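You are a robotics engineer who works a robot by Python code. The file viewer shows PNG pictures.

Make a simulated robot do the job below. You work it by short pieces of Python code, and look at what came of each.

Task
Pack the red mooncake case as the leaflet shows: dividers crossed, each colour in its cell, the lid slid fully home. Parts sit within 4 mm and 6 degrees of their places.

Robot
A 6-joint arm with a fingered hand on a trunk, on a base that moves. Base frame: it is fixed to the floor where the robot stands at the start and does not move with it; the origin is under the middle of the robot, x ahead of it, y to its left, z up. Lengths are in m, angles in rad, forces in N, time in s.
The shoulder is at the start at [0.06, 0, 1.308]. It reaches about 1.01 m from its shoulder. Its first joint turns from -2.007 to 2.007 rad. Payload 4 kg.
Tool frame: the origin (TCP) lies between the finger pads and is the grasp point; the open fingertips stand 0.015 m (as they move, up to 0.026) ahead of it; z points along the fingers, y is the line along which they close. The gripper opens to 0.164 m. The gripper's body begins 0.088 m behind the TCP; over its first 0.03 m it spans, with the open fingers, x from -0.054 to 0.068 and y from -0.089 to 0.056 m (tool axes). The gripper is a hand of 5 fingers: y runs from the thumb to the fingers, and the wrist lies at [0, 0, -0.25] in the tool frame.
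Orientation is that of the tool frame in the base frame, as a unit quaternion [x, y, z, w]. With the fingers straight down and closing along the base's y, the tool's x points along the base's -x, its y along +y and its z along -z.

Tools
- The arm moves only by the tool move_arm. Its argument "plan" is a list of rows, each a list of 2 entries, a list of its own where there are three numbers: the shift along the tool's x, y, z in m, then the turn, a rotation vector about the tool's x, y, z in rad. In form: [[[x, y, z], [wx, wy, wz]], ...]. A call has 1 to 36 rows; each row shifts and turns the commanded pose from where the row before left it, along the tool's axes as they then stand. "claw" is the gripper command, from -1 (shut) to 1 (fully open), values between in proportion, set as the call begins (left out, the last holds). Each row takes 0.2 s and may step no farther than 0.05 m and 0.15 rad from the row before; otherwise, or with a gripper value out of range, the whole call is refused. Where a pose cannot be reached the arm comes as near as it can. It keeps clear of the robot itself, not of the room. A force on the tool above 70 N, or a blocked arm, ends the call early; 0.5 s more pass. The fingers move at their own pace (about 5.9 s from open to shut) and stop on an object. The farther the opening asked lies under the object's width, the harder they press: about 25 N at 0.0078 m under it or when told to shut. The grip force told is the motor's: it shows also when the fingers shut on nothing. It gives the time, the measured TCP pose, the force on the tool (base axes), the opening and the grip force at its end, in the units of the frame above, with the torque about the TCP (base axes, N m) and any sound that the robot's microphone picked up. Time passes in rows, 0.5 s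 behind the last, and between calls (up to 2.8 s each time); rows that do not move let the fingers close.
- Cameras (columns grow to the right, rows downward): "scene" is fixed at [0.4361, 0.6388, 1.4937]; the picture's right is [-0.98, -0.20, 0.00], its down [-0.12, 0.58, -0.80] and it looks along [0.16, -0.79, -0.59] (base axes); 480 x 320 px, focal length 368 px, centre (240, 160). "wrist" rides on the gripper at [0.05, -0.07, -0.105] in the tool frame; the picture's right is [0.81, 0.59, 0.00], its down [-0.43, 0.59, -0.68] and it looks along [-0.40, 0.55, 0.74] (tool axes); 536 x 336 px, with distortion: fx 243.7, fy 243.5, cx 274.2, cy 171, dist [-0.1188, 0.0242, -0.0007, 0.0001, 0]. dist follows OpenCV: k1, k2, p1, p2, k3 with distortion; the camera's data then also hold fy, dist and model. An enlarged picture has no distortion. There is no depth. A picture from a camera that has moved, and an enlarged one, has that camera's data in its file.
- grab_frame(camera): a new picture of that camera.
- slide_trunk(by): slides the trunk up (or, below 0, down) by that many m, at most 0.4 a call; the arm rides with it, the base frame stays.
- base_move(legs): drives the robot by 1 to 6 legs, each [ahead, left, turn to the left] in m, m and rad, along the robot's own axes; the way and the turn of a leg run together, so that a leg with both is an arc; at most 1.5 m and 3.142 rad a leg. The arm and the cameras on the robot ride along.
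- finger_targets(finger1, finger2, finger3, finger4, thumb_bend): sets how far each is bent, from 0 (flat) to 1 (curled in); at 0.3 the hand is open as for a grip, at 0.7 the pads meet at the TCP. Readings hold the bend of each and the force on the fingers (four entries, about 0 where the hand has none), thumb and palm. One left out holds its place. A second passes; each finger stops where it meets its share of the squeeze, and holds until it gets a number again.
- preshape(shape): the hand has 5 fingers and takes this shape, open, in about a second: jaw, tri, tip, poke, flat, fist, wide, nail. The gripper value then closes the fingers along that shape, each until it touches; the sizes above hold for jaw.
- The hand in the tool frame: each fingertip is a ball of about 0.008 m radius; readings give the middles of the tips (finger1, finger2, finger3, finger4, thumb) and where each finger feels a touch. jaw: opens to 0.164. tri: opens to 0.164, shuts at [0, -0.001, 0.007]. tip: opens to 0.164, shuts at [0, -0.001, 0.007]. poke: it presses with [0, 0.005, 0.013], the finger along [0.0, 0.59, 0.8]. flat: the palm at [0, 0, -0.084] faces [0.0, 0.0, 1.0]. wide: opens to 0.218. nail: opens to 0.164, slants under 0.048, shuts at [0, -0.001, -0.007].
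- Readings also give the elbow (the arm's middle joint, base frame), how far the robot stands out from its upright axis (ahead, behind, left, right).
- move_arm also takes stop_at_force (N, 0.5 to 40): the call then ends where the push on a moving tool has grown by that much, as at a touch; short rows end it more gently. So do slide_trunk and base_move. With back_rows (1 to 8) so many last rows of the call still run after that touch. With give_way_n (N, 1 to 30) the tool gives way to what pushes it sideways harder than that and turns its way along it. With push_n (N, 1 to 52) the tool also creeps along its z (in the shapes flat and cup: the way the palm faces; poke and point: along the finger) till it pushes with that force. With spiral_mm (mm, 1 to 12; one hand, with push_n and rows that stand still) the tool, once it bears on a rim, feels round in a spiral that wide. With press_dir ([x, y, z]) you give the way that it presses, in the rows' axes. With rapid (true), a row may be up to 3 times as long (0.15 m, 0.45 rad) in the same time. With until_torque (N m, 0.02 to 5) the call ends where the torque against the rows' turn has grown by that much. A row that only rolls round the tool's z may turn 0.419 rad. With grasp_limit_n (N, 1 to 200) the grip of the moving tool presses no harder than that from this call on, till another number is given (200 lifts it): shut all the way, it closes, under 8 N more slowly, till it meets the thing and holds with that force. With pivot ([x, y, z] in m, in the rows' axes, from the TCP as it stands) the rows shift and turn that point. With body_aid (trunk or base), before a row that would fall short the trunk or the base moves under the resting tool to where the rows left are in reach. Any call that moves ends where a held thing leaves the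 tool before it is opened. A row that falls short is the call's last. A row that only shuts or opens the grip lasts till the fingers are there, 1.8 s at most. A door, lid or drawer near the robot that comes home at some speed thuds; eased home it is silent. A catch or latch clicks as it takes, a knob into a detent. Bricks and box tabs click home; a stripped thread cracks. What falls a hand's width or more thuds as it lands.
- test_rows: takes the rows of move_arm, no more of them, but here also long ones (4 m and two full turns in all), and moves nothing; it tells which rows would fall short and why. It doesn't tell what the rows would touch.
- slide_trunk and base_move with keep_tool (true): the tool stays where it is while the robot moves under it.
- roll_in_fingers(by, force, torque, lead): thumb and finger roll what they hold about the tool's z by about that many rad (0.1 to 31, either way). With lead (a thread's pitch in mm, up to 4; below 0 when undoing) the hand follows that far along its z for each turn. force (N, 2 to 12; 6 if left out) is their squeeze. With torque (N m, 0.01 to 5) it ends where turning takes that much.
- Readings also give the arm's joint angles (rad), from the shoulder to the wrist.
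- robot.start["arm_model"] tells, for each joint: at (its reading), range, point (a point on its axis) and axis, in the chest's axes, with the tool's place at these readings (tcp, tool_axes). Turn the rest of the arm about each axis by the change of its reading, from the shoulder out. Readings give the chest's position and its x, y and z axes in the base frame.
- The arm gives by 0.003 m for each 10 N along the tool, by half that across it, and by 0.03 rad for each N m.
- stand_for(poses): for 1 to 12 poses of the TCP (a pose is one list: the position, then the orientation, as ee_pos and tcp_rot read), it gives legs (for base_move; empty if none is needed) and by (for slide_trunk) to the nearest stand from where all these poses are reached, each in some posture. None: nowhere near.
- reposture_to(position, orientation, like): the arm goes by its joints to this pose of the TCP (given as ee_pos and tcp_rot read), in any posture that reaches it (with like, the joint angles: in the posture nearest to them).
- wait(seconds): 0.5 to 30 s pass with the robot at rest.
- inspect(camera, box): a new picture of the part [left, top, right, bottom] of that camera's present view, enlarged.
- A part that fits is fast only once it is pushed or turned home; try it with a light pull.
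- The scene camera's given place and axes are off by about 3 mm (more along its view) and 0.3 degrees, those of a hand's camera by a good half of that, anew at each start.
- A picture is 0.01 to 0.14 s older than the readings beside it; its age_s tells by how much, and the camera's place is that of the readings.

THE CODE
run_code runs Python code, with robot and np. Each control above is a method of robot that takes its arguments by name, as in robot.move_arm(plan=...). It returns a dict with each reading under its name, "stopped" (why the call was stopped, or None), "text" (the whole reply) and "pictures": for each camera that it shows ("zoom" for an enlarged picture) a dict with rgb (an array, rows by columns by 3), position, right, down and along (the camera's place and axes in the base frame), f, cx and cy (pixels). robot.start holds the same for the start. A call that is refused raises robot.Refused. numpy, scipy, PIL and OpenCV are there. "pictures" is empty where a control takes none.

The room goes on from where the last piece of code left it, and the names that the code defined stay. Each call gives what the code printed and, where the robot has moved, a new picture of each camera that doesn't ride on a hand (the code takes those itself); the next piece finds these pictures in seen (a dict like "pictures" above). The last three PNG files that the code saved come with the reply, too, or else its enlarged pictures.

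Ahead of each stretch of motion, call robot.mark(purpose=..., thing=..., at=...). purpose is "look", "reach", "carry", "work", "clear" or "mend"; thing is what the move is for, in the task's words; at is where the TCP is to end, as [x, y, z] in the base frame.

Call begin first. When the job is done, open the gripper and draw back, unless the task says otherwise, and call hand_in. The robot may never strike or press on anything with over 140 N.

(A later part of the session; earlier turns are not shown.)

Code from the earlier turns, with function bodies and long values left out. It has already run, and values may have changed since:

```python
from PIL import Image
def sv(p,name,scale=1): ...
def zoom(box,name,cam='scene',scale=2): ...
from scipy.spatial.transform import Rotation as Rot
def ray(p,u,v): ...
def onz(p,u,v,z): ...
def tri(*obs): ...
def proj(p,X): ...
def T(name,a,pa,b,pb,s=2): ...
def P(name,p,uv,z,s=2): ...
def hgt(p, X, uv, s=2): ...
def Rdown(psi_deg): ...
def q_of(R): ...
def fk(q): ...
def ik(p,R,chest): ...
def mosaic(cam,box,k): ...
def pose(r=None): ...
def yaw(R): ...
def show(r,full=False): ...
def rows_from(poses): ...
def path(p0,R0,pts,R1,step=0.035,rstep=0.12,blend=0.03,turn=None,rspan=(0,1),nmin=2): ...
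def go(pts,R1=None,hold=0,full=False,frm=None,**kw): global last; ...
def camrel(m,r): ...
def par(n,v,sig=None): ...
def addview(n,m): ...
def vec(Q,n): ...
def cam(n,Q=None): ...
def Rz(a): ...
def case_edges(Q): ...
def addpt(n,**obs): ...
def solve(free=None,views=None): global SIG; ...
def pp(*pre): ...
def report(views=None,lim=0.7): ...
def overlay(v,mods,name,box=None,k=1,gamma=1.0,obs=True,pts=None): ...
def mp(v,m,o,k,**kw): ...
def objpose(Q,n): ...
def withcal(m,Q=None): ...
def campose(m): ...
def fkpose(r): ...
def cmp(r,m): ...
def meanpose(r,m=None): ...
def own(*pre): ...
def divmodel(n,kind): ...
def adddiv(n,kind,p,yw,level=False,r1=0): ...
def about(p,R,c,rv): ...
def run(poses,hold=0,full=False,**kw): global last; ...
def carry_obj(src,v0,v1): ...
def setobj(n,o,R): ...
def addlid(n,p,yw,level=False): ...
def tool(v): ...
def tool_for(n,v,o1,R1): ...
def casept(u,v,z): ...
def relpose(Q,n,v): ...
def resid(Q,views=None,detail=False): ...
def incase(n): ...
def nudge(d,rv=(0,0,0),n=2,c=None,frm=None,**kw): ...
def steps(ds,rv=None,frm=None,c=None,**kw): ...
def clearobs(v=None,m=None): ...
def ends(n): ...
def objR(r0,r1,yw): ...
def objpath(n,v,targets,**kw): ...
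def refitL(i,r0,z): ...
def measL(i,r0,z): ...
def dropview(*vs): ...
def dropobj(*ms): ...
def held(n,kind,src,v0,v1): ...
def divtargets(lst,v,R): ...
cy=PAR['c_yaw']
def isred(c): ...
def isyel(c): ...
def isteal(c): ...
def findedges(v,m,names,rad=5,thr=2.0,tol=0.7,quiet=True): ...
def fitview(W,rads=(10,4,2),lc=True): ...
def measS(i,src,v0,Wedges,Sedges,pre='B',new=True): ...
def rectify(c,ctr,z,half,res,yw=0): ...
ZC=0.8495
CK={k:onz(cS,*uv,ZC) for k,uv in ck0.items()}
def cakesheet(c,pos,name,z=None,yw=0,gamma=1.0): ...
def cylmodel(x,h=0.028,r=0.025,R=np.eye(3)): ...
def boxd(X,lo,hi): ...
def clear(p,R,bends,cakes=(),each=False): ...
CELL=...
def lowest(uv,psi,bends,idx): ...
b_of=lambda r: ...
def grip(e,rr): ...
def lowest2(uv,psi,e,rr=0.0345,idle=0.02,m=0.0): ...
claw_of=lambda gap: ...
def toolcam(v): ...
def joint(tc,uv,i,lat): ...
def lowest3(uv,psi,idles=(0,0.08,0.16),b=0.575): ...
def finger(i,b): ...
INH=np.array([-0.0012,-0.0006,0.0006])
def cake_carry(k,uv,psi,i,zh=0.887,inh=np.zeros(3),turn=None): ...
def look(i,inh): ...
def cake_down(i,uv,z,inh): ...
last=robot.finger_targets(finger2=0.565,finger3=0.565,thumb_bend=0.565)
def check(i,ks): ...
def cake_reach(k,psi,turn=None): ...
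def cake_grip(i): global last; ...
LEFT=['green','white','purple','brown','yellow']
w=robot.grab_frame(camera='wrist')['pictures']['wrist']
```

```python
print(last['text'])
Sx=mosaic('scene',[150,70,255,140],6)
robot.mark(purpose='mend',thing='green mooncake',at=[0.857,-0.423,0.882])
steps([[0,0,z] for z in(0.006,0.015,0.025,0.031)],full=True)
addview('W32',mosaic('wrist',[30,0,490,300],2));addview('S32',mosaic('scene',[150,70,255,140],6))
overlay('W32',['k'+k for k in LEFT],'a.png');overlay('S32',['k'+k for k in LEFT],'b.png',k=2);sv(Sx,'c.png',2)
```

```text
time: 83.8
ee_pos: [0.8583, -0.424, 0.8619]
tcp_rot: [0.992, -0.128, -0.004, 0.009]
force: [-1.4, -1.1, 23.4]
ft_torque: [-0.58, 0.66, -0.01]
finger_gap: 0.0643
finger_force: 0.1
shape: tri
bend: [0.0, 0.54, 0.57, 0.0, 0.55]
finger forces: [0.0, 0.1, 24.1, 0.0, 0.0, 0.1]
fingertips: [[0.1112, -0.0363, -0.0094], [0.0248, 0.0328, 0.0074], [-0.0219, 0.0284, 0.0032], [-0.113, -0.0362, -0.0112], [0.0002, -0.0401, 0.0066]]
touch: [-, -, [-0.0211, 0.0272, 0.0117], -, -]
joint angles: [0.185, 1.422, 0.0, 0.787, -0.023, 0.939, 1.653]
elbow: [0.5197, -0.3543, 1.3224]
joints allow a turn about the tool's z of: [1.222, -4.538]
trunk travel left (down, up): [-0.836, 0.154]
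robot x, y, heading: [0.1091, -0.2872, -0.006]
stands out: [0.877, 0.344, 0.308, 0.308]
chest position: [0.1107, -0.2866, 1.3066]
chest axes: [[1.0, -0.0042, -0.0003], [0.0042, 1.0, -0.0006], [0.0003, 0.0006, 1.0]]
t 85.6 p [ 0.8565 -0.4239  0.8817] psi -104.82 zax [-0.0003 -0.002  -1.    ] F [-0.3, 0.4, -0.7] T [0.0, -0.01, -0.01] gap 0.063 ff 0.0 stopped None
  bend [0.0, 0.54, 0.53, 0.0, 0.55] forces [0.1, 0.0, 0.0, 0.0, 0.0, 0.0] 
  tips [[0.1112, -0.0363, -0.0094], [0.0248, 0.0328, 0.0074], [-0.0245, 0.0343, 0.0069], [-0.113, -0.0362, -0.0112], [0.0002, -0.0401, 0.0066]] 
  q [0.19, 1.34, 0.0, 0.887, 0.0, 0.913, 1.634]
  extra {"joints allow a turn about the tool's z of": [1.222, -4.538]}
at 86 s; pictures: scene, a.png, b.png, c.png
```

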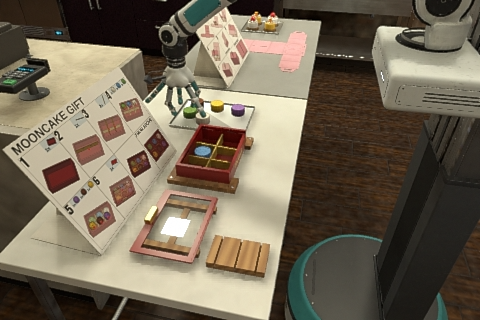

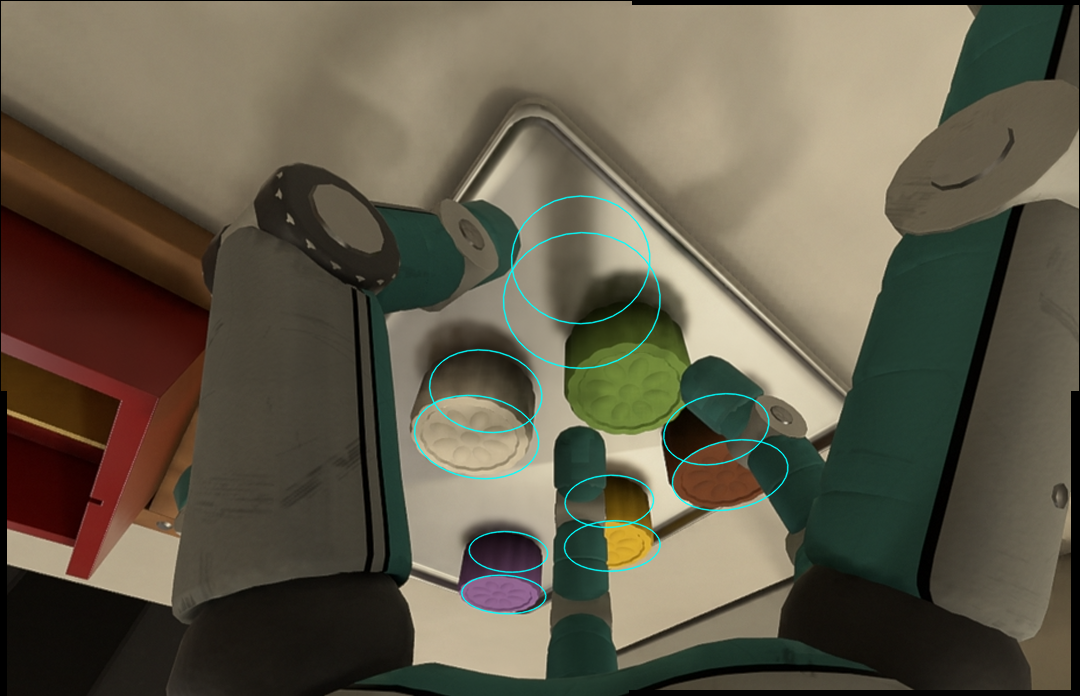

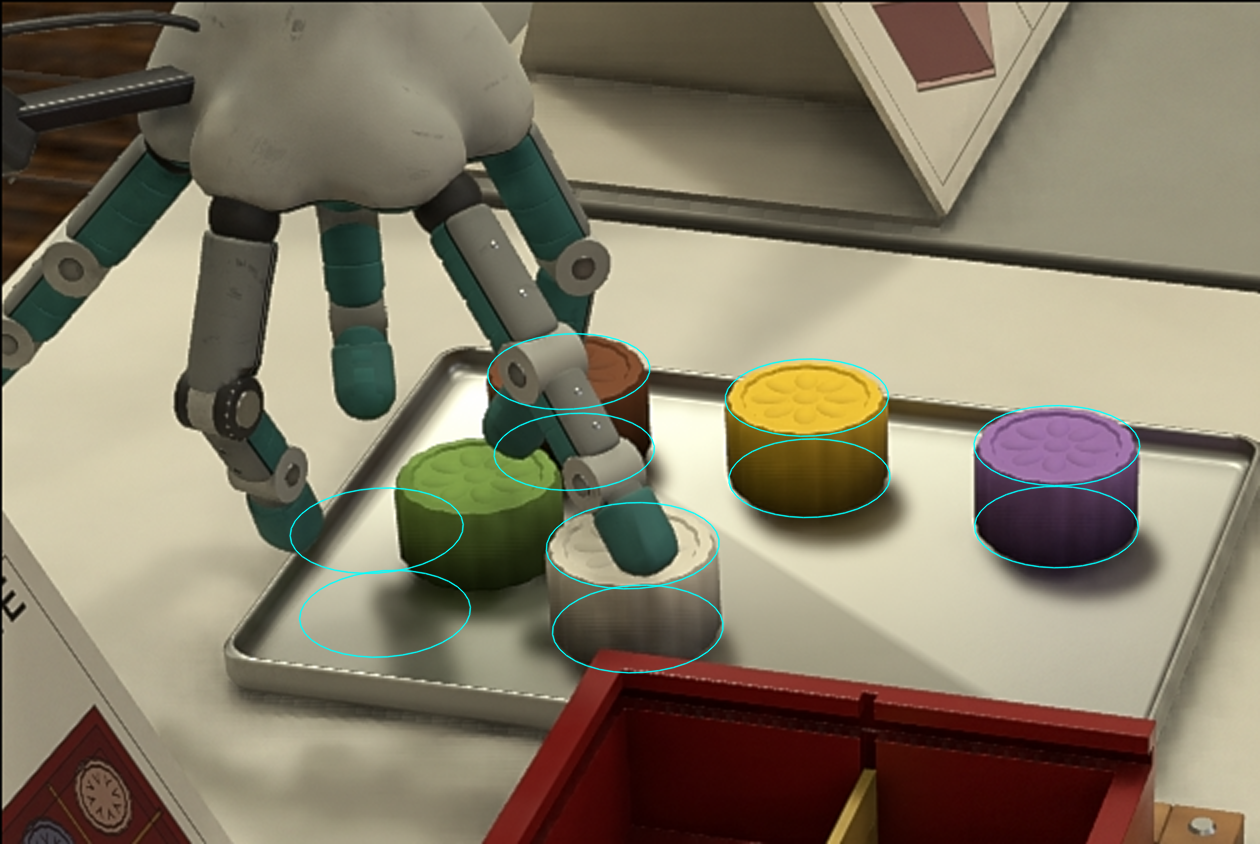

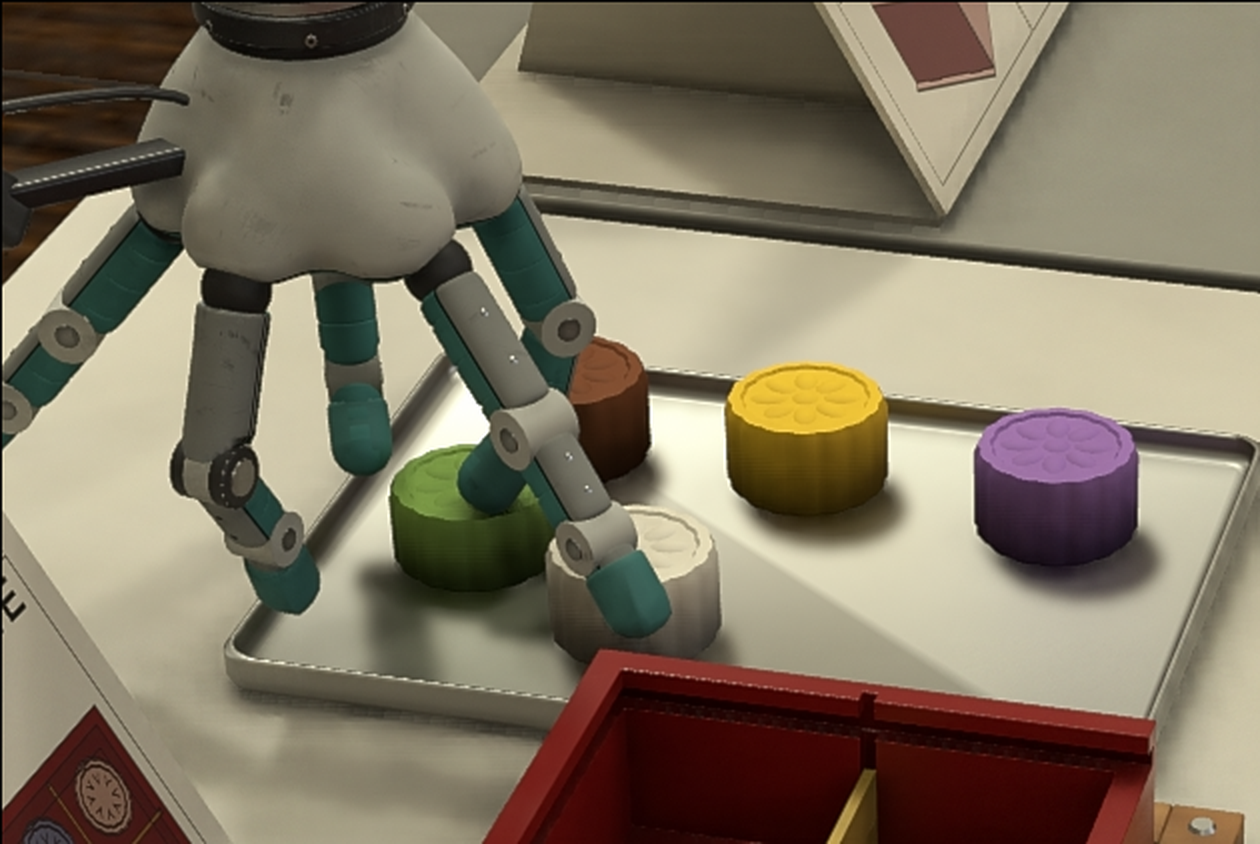

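```python
CK['green']=onz(cam('S32'),479/2,476/2,ZC);print(CK['green'],onz(cam('W32'),624,391,ZC))
cakesheet(cam('S32'),{k:CK[k] for k in LEFT},'a.png',yw=cy);cakesheet(cam('W32'),{'green':CK['green']},'b.png',yw=cy)
for ps in range(-170,-80,6):
    print(ps,np.round(1e3*clear(CK['green']+[0,0,0.001],Rdown(ps),[0.02,0.545,0.545,0.02,0.545],[CK[j] for j in LEFT if j!='green'],True)))
```

```text
[ 0.8376 -0.4604  0.8495] [ 0.8392 -0.4583  0.8495]
-170 [ 33.  11. -11.  66.  56.]
-164 [ 39.   6. -10.  61.  59.]
-158 [45.  1. -9. 56. 61.]
-152 [51. -3. -7. 49. 59.]
-146 [57. -5. -3. 38. 56.]
-140 [63. -7.  1. 29. 54.]
-134 [68. -8.  6. 24. 51.]
-128 [73. -8. 11. 24. 48.]
-122 [78. -7. 15. 26. 44.]
-116 [82. -5. 20. 23. 41.]
-110 [87. -2. 21. 21. 37.]
-104 [91.  2. 16. 19. 33.]
-98 [95.  7. 11. 19. 29.]
-92 [98. 12.  6. 20. 25.]
-86 [101.  17.   1.  22.  21.]
at 86 s; pictures: a.png, b.png
```

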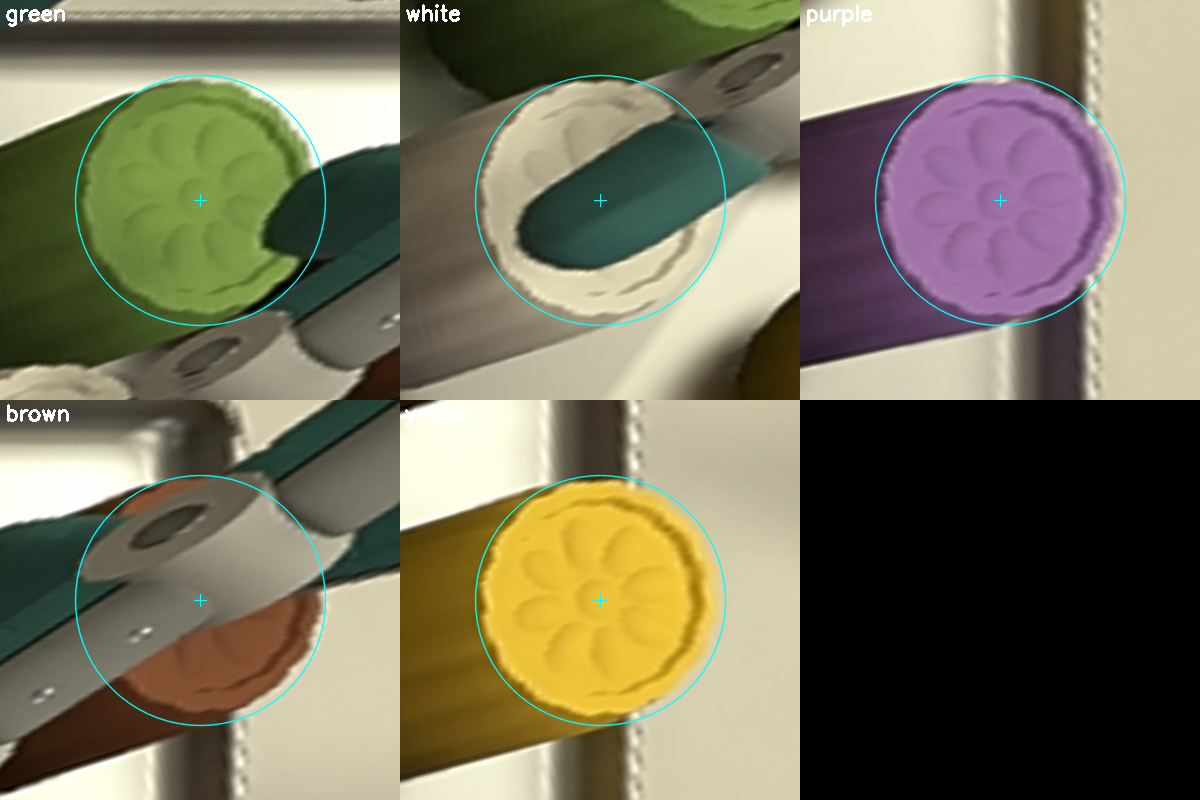

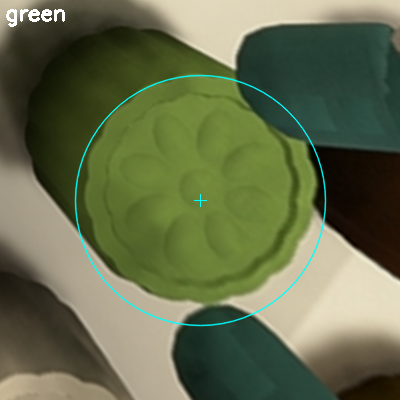

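```python
dropview('W32','S32')
CK['green']=CK['green']+[0.0004,0.0003,0]
def hovercheck(k):
    addview('Sh',mosaic('scene',[165,85,255,135],6));addview('Wh',mosaic('wrist',[130,40,420,240],2))
    cakesheet(cam('Sh'),{j:CK[j] for j in LEFT},'a.png',yw=cy);overlay('Wh',['k'+k],'b.png');dropview('Sh','Wh')
    print('off',np.round(1e3*(meanpose(last)[0]-CK[k]),1))
def cake_lower(k,psi):
    g=CK[k]+[0,0.0005,0.001]
    go([g],Rdown(psi),frm=meanpose(last),step=0.012,full=True,stop_at_force=5)
    print('off',np.round(1e3*(meanpose(last)[0]-g),1))
robot.mark(purpose='reach',thing='green mooncake',at=list(map(float,CK['green']+[0,0,0.001])))
go([CK['green']+[0,0.0005,0.03]],Rdown(-97),frm=meanpose(last),step=0.02)
hovercheck('green')
```

```text
t 87.1 p [ 0.8384 -0.4597  0.8789] psi -97.11 zax [ 0.0041  0.0017 -1.    ] F [-0.1, -0.4, 0.2] T [0.01, 0.03, 0.02] gap 0.0627 ff 0.1 stopped None
  extra {"joints allow a turn about the tool's z of": [1.571, -4.363]}
off [ 0.2  0.6 29.1]
at 87 s; pictures: scene, a.png, b.png
```

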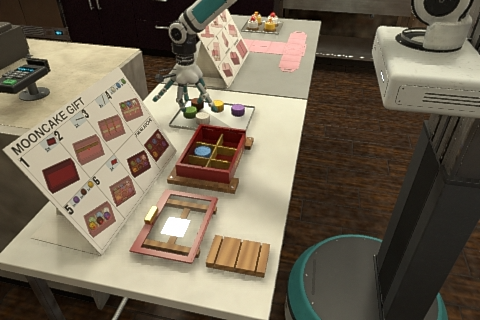

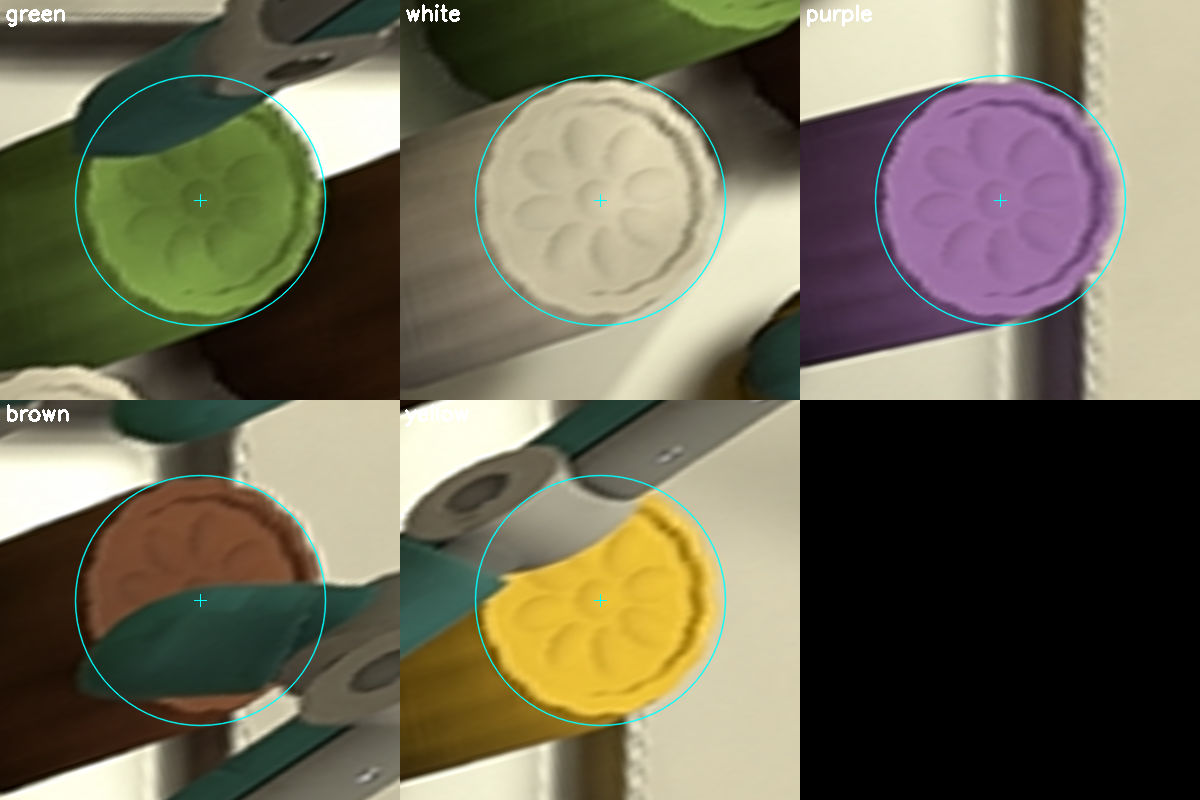

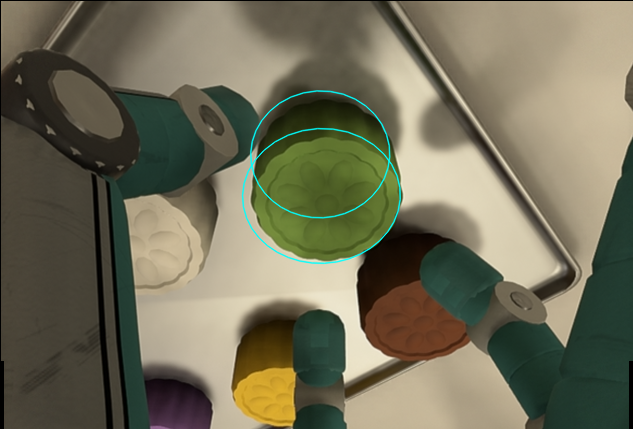

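```python
cake_lower('green',-97)
if last['stopped'] is None: cake_grip(33)
```

```text
t 88.9 p [ 0.8396 -0.4607  0.8505] psi -97.22 zax [-0.006   0.0004 -1.    ] F [0.5, 0.0, -0.4] T [0.01, 0.02, 0.0] gap 0.0627 ff 0.0 stopped None
  bend [0.0, 0.54, 0.54, 0.0, 0.55] forces [0.1, 0.0, 0.1, 0.0, 0.0, 0.1] 
  tips [[0.1112, -0.0363, -0.0094], [0.0248, 0.0328, 0.0074], [-0.0242, 0.0333, 0.0068], [-0.113, -0.0362, -0.0112], [0.0002, -0.0401, 0.0066]] 
  q [0.246, 1.391, 0.0, 0.876, -0.002, 0.878, 1.445]
  extra {"joints allow a turn about the tool's z of": [1.571, -4.363]}
off [ 1.1 -0.3  0.3]
t 90.2 p [ 0.8396 -0.4609  0.8508] psi -97.22 zax [-0.006   0.0004 -1.    ] F [0.0, -0.4, -0.6] T [-0.01, -0.01, 0.01] gap 0.0976 ff 2.5 stopped None
  bend [0.0, 0.58, 0.58, 0.0, 0.6] forces [0.0, 1.3, 1.8, 0.1, 1.8, 0.0] 
  tips [[0.1112, -0.0363, -0.0094], [0.0205, 0.0266, 0.0088], [-0.0193, 0.0252, 0.008], [-0.1194, -0.039, -0.017], [0.0001, -0.03, 0.0069]] 
  q [0.246, 1.391, 0.0, 0.876, -0.002, 0.878, 1.445]
  extra {'mean force': [0.24, -0.09, -0.07], 'touch': [None, [0.0151, 0.0204, 0.0087], [-0.0141, 0.0213, 0.0085], None, [-0.0001, -0.0231, 0.0074]]}
at 90 s; pictures: scene, a.png, b.png
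```

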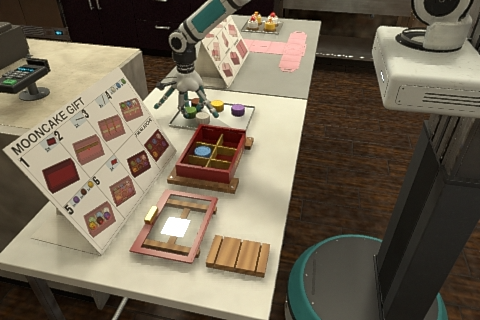

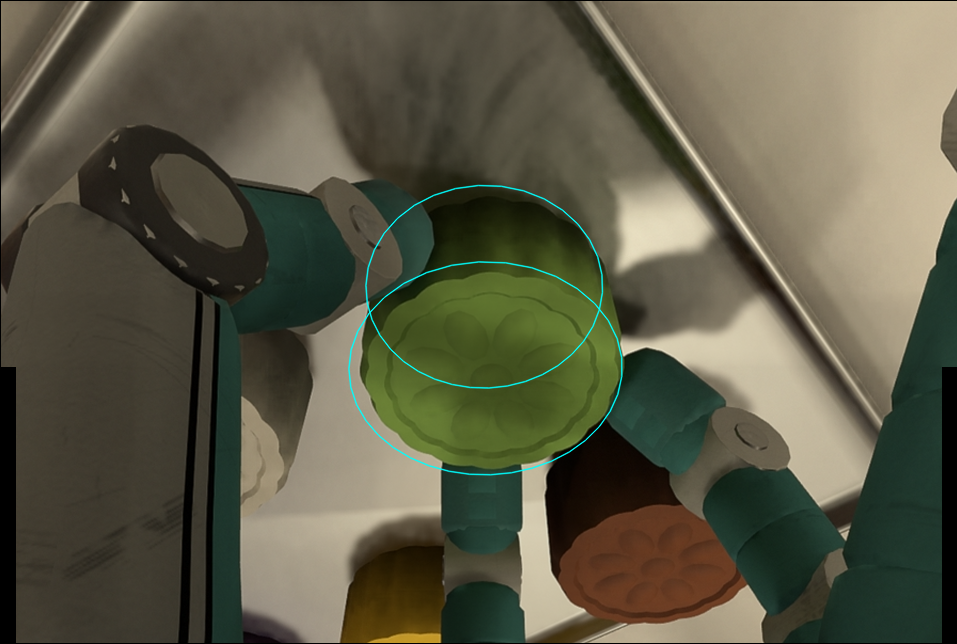

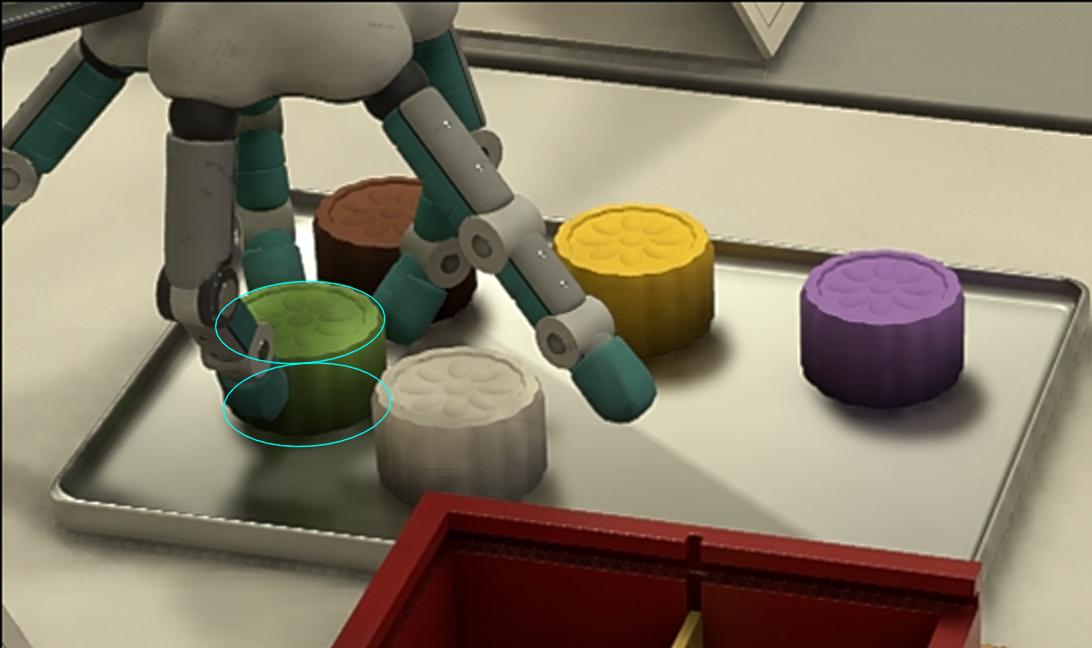

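```python
def inhand(i,uv,z=0.001):
    o,d=ray(toolcam(f'W{i}'),*uv);X=o+d*(z-o[2])/d[2];print('in hand',X);return X
INH=inhand(33,(490,377));dropview('W33','S33')
cake_carry('green',(0.0335,0.068),-136.4,34,zh=0.893,inh=INH)
```

```text
in hand [ 0.0013 -0.0004  0.001 ]
t 95.2 p [ 0.7198 -0.1541  0.8913] psi -136.16 zax [-0.0008 -0.0018 -1.    ] F [0.2, 0.2, -0.3] T [0.0, -0.01, 0.0] gap 0.0978 ff 5.6 stopped None
  bend [0.0, 0.58, 0.58, 0.0, 0.6] forces [0.0, 3.2, 3.4, 0.0, 3.9, 0.0] 
  tips [[0.1112, -0.0363, -0.0094], [0.0184, 0.026, 0.0088], [-0.0193, 0.0252, 0.008], [-0.12, -0.0388, -0.0177], [-0.0004, -0.0284, 0.0068]] 
  q [-0.246, 0.995, 0.0, 1.592, 0.0, 0.553, 2.618]
  extra {'touch': [None, [0.0137, 0.0216, 0.0076], [-0.014, 0.0212, 0.0079], None, [0.0002, -0.0223, 0.007]], "joints allow a turn about the tool's z of": [0.349, -5.585]}
cost 5.4 n 141
cost 13.6 n 279
cost 13.5 n 293
tool in case [ 30.   69.  892.3] cake [ 31.3  68.4 891.3] read [ 29.5  67.9 891.8]
at 95 s; pictures: scene, a.png, b.png
```

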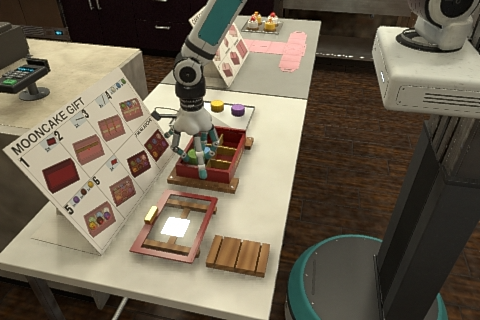

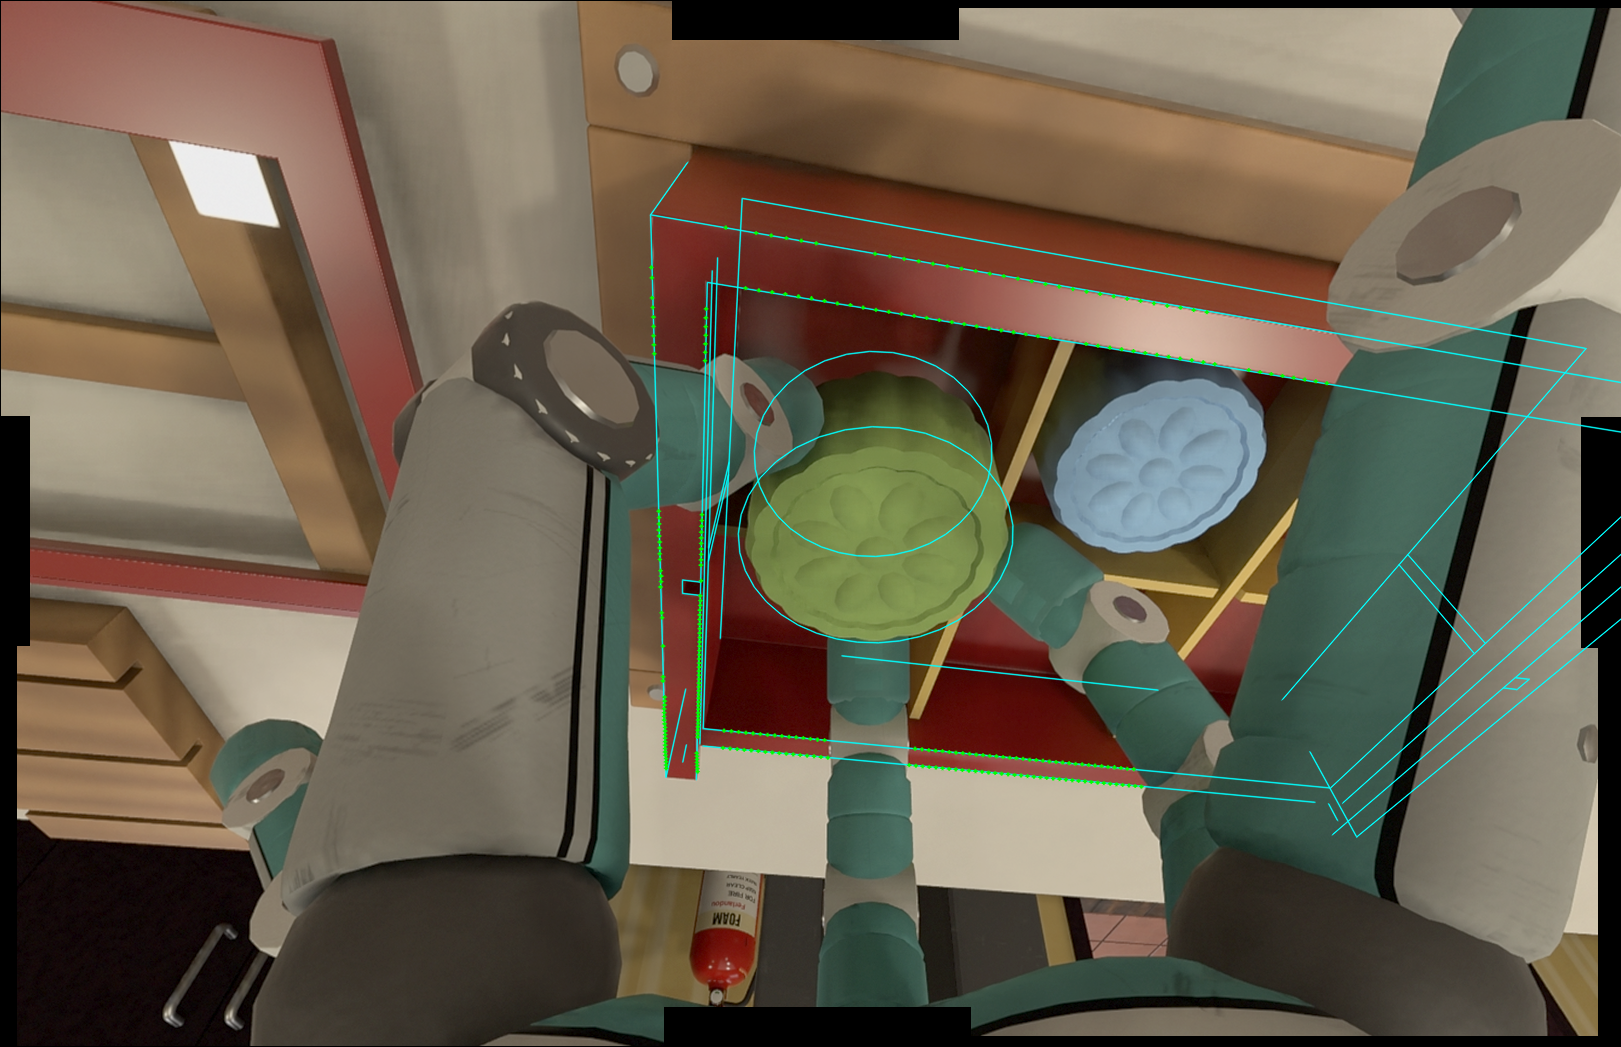

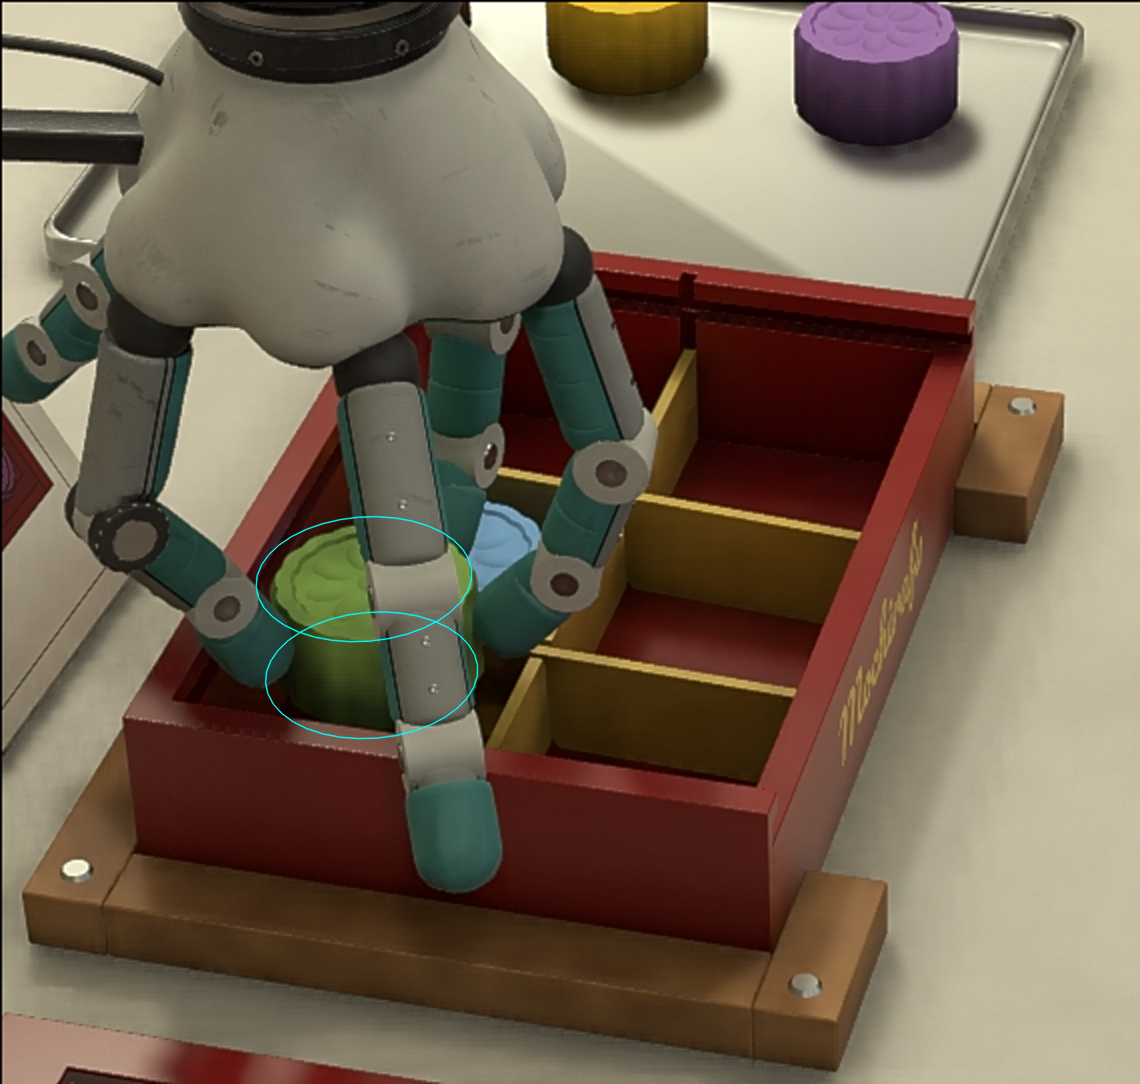

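```python
def inhand2(i,uw,us):
    X,e=tri((cam(f'W{i}'),*uw),(cam(f'S{i}'),us[0]/2,us[1]/2));p,R=tool(f'W{i}');h=R.T@(X-p);print('in hand',h,np.round(e,4),'case',np.round(1e3*Rz(-cy)@(X-casept(0,0,0)),1));return h
h=inhand2(34,(876,551),(374,581))
for z in(0.001,0,-0.001): inhand(34,(876,551),z)
p,R=tool('W34')
for uv in((0.0346,0.069),(0.0338,0.0682),(0.033,0.0675)):
    o=[]
    for z in np.arange(0.872,0.885,0.002):
        pt=casept(*uv,z)-R@np.array([0.0003,0.001,0]);o.append(round(1e3*clear(pt,R,[0,0.565,0.565,0,0.58],each=True)[4],1))
    print(uv,o)
```

```text
in hand [0.0004 0.0013 0.0022] [0.0003 0.0003] case [ 29.4  67.8 890. ]
in hand [0.001  0.0001 0.001 ]
in hand [ 0.0015 -0.0006  0.    ]
in hand [ 0.0019 -0.0012 -0.001 ]
(0.0346, 0.069) [np.float64(-3.1), np.float64(-2.2), np.float64(-1.4), np.float64(-0.6), np.float64(0.3), np.float64(1.0), np.float64(1.8)]
(0.0338, 0.0682) [np.float64(-2.4), np.float64(-1.4), np.float64(-0.7), np.float64(0.1), np.float64(1.0), np.float64(1.7), np.float64(2.6)]
(0.033, 0.0675) [np.float64(-1.7), np.float64(-0.9), np.float64(-0.1), np.float64(0.8), np.float64(1.6), np.float64(2.4), np.float64(3.2)]
at 95 s; pictures: none, as the robot has not moved
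```

```python
INH=np.array([0.0004,0.0008,0.0015])
cake_down(34,(0.0342,0.0686),0.8783,INH)
look(35,INH)
```

```text
clear [10.9 11.9 11.8 48.1  2.5] [10.9 11.8 11.7 48.1 -2. ]
t 96.4 p [ 0.7236 -0.153   0.8778] psi -136.16 zax [-0.0008 -0.0018 -1.    ] F [0.1, 0.0, -1.0] T [0.01, -0.06, 0.0] gap 0.0978 ff 5.3 stopped None
  extra {'touch': [None, [0.0133, 0.0215, 0.0076], [-0.0138, 0.0209, 0.0079], None, [0.0004, -0.0214, 0.0071]], "joints allow a turn about the tool's z of": [0.349, -5.585]}
cost 4.4 n 117
cost 18.7 n 256
cost 15.0 n 265
tool in case [ 34.4  68.9 878.3] cake [ 34.1  68.  876.8] read [ 33.4  68.2 878.3]
at 96 s; pictures: scene, a.png, b.png
```

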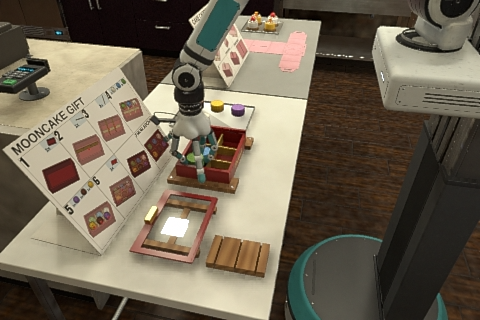

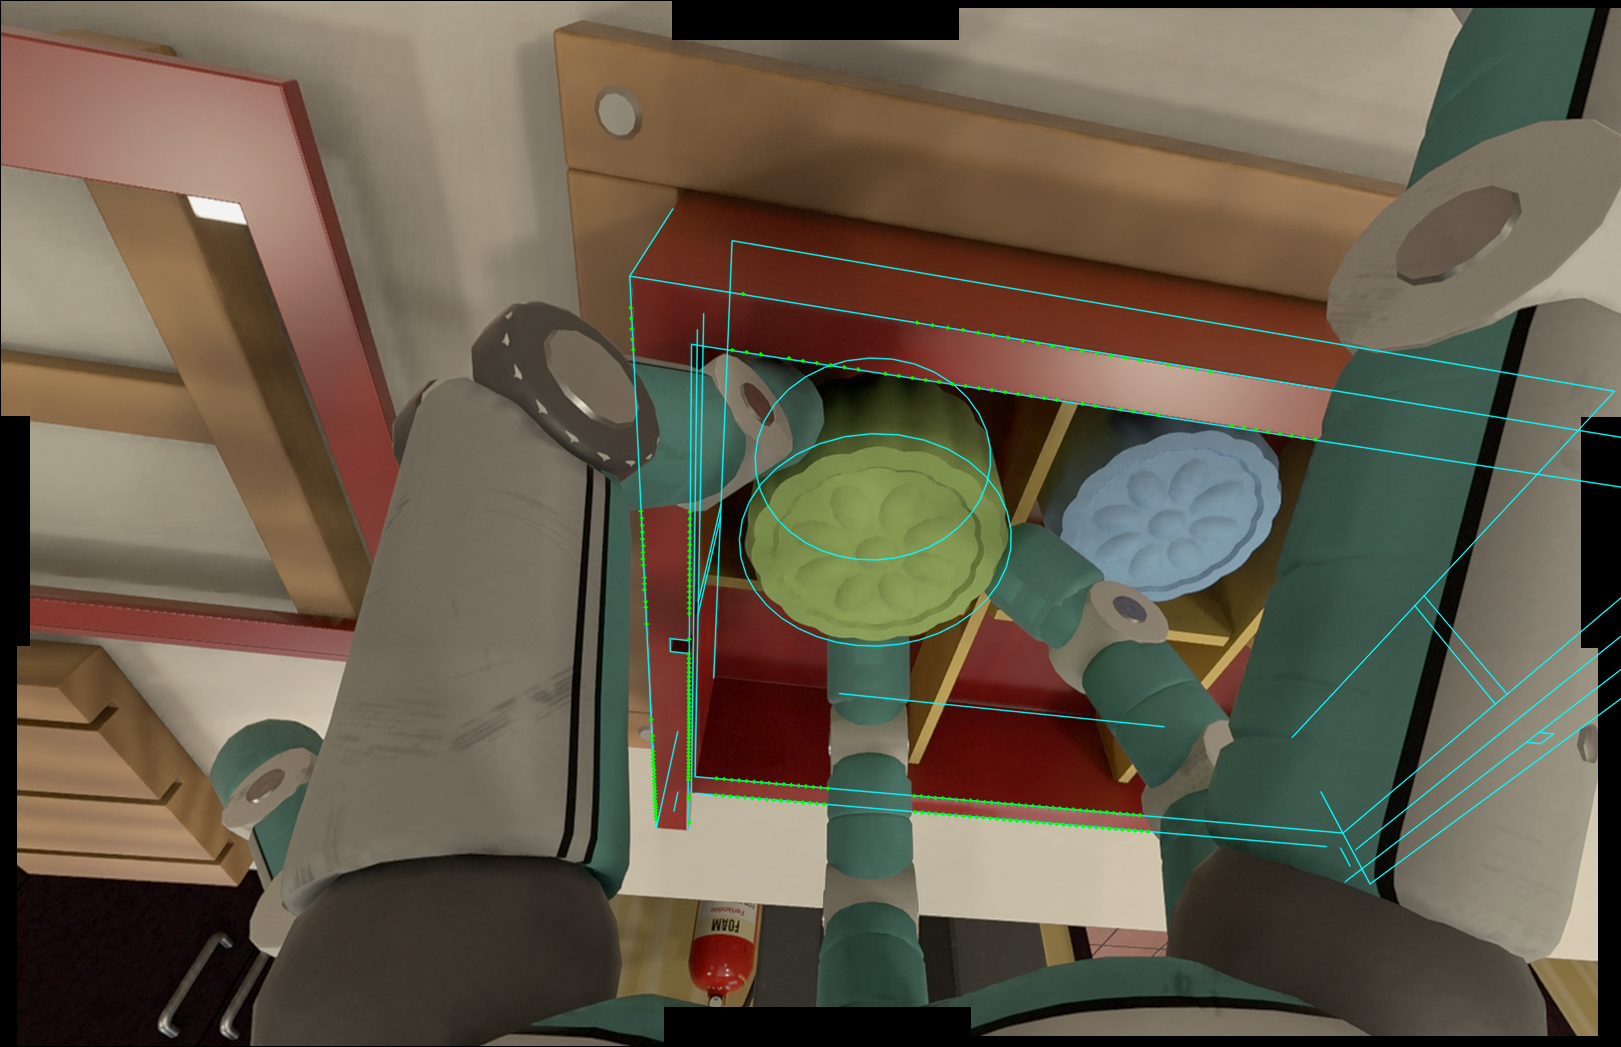

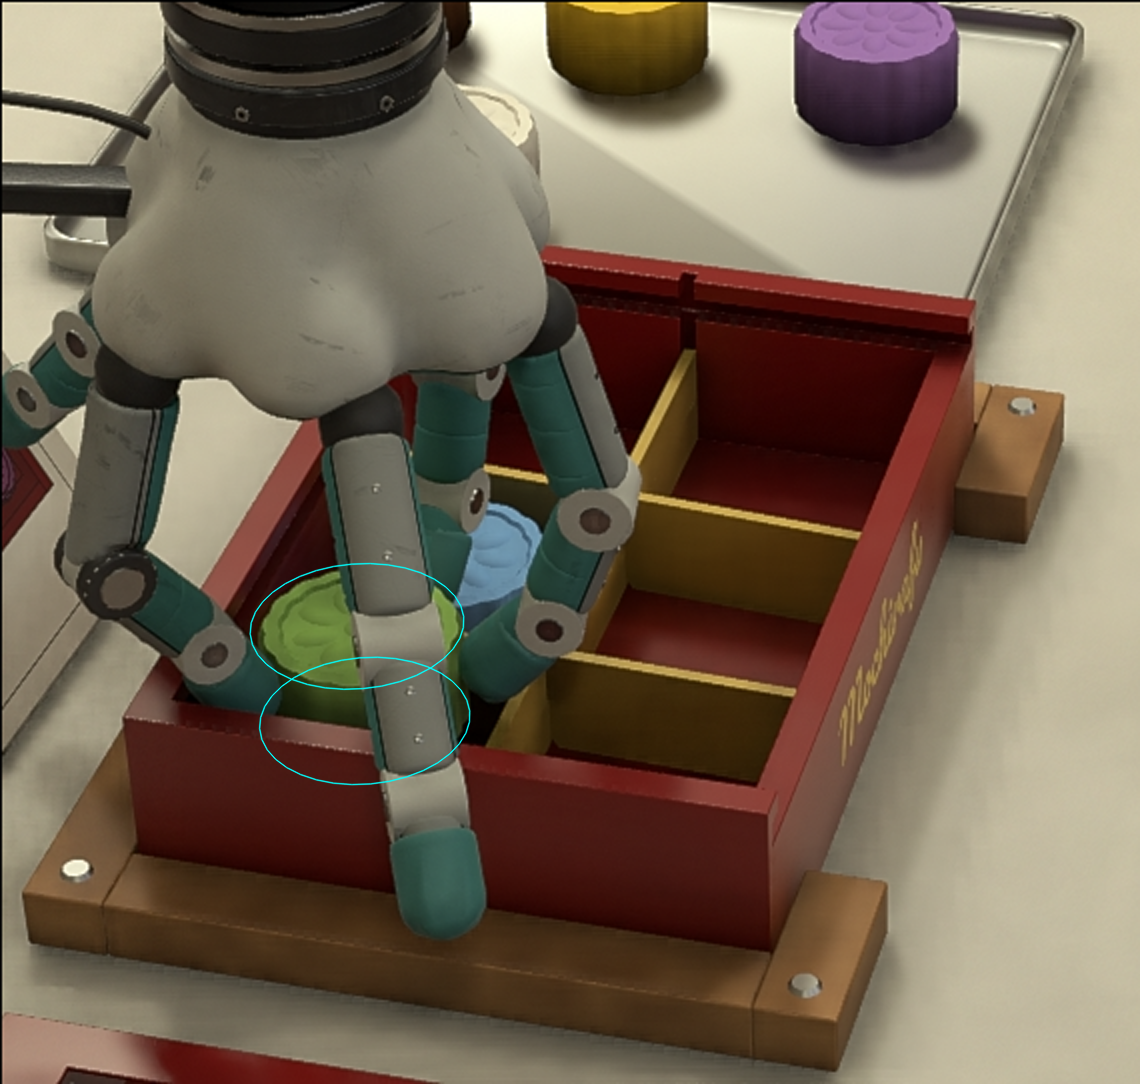

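```python
robot.mark(purpose='clear',thing='green mooncake',at=[0.723,-0.153,0.92])
last=robot.finger_targets(finger2=0.555,finger3=0.555,thumb_bend=0.576);show(last,True)
dropview('W34','S34','W35','S35');check(36,['green','blue'])
```

```text
t 97.7 p [ 0.7239 -0.1542  0.8789] psi -136.31 zax [ 0. -0. -1.] F [-0.3, -2.8, 2.4] T [0.05, -0.09, -0.07] gap 0.0976 ff 1.3 stopped None
  bend [0.0, 0.55, 0.55, 0.0, 0.58] forces [0.0, 0.0, 0.0, 0.0, 3.3, 0.0] 
  tips [[0.1112, -0.0363, -0.0094], [0.0223, 0.0312, 0.007], [-0.0219, 0.03, 0.0072], [-0.12, -0.0388, -0.0177], [0.0, -0.0328, 0.0065]] 
  q [-0.244, 1.031, 0.0, 1.56, 0.002, 0.548, 2.616]
  extra {'mean force': [-0.13, -0.76, 0.6], 'touch': [None, None, None, None, [-0.0053, -0.0415, 0.0033]]}
cost 9.9 n 132
cost 15.8 n 250
cost 14.2 n 266
at 98 s; pictures: scene, a.png
```

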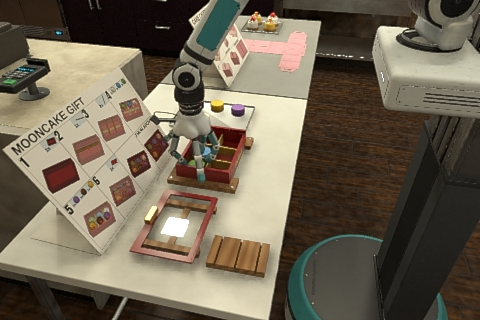

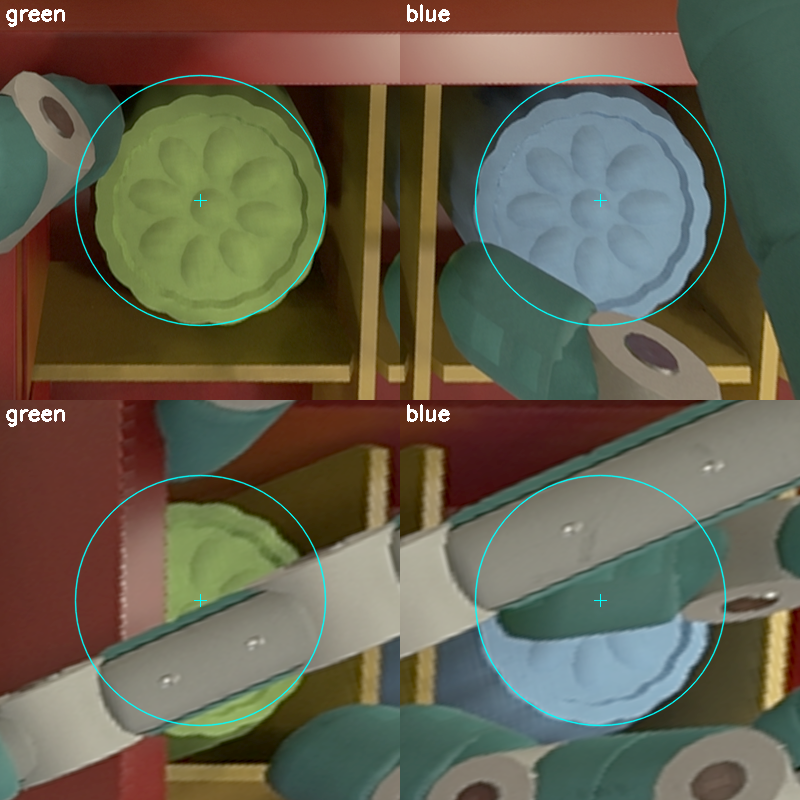

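```python
dropview('W36','S36');LEFT.remove('green')
def opts(k,rng):
    for ps in rng: print(ps,np.round(1e3*clear(CK[k]+[0,0,0.001],Rdown(ps),[0.02,0.545,0.545,0.02,0.545],[CK[j] for j in LEFT if j!=k],True)))
opts('white',[-33,-20,0,12,30,45,57,70,102])
def pathclear(p,R,rows,bends):
    o=[]
    for d,w in rows:
        p=p+R@np.array(d);R=R@Rot.from_rotvec(w).as_matrix();o.append(int(1e3*clear(p,R,bends,[CK[j] for j in LEFT])))
    return o
p,R=meanpose(last);g=CK['white']+[0,0.0005,0.001]
for ps in(-33,57):
    rows=path(p,R,[[p[0],p[1],0.925],[g[0],g[1],0.925],g+[0,0,0.03]],Rdown(ps),step=0.027,rstep=0.135,blend=0.025,rspan=(0.12,0.88),turn=1)
    print(len(rows),pathclear(p,R,rows,[0,0.545,0.545,0,0.545]))
```

```text
-33 [36. 68. 25.  2. 55.]
-20 [14. 78. 25.  8. 67.]
0 [-12.  82.  35.   2.  66.]
12 [-11.  70.  44.   2.  58.]
30 [12. 51. 60.  3. 43.]
45 [38. 36. 73.  2. 32.]
57 [61. 29. 81.  2. 26.]
70 [57. 27. 83. 20. 22.]
102 [ 3. 46. 51. 73. 31.]
19 [1, 18, 28, 20, 13, 8, 4, 2, 2, 4, 8, 15, 25, 37, 49, 59, 44, 28, 20]
31 [1, 18, 28, 23, 19, 16, 14, 15, 17, 21, 26, 32, 37, 36, 36, 36, 39, 41, 37, 36, 39, 46, 46, 46, 47, 49, 52, 56, 44, 28, 20]
at 98 s; pictures: none, as the robot has not moved
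```

```python
def cake_reach(k,psi,turn=None,rspan=(0.12,0.88),away=(0,0)):
    g=CK[k]+[0,0.0005,0.001]
    robot.mark(purpose='reach',thing=k+' mooncake',at=list(map(float,g)))
    p,R=meanpose(last)
    go([[p[0]+away[0],p[1]+away[1],0.925],[g[0],g[1],0.925],g+[0,0,0.03]],Rdown(psi),frm=(p,R),claw=claw_of(0.064),step=0.027,rstep=0.135,blend=0.025,rspan=rspan,turn=turn)
    hovercheck(k)
cake_reach('white',62,turn=1,away=(-0.008,-0.008))
```

```text
t 105.0 p [ 0.7843 -0.43    0.8811] psi 62.23 zax [-0.0005 -0.0019 -1.    ] F [-0.7, 0.1, 0.5] T [-0.01, -0.03, -0.02] gap 0.0631 ff 0.1 stopped None
  extra {"joints allow a turn about the tool's z of": [4.189, -1.571]}
off [ 2.1  0.5 31. ]
at 105 s; pictures: scene, a.png, b.png
```

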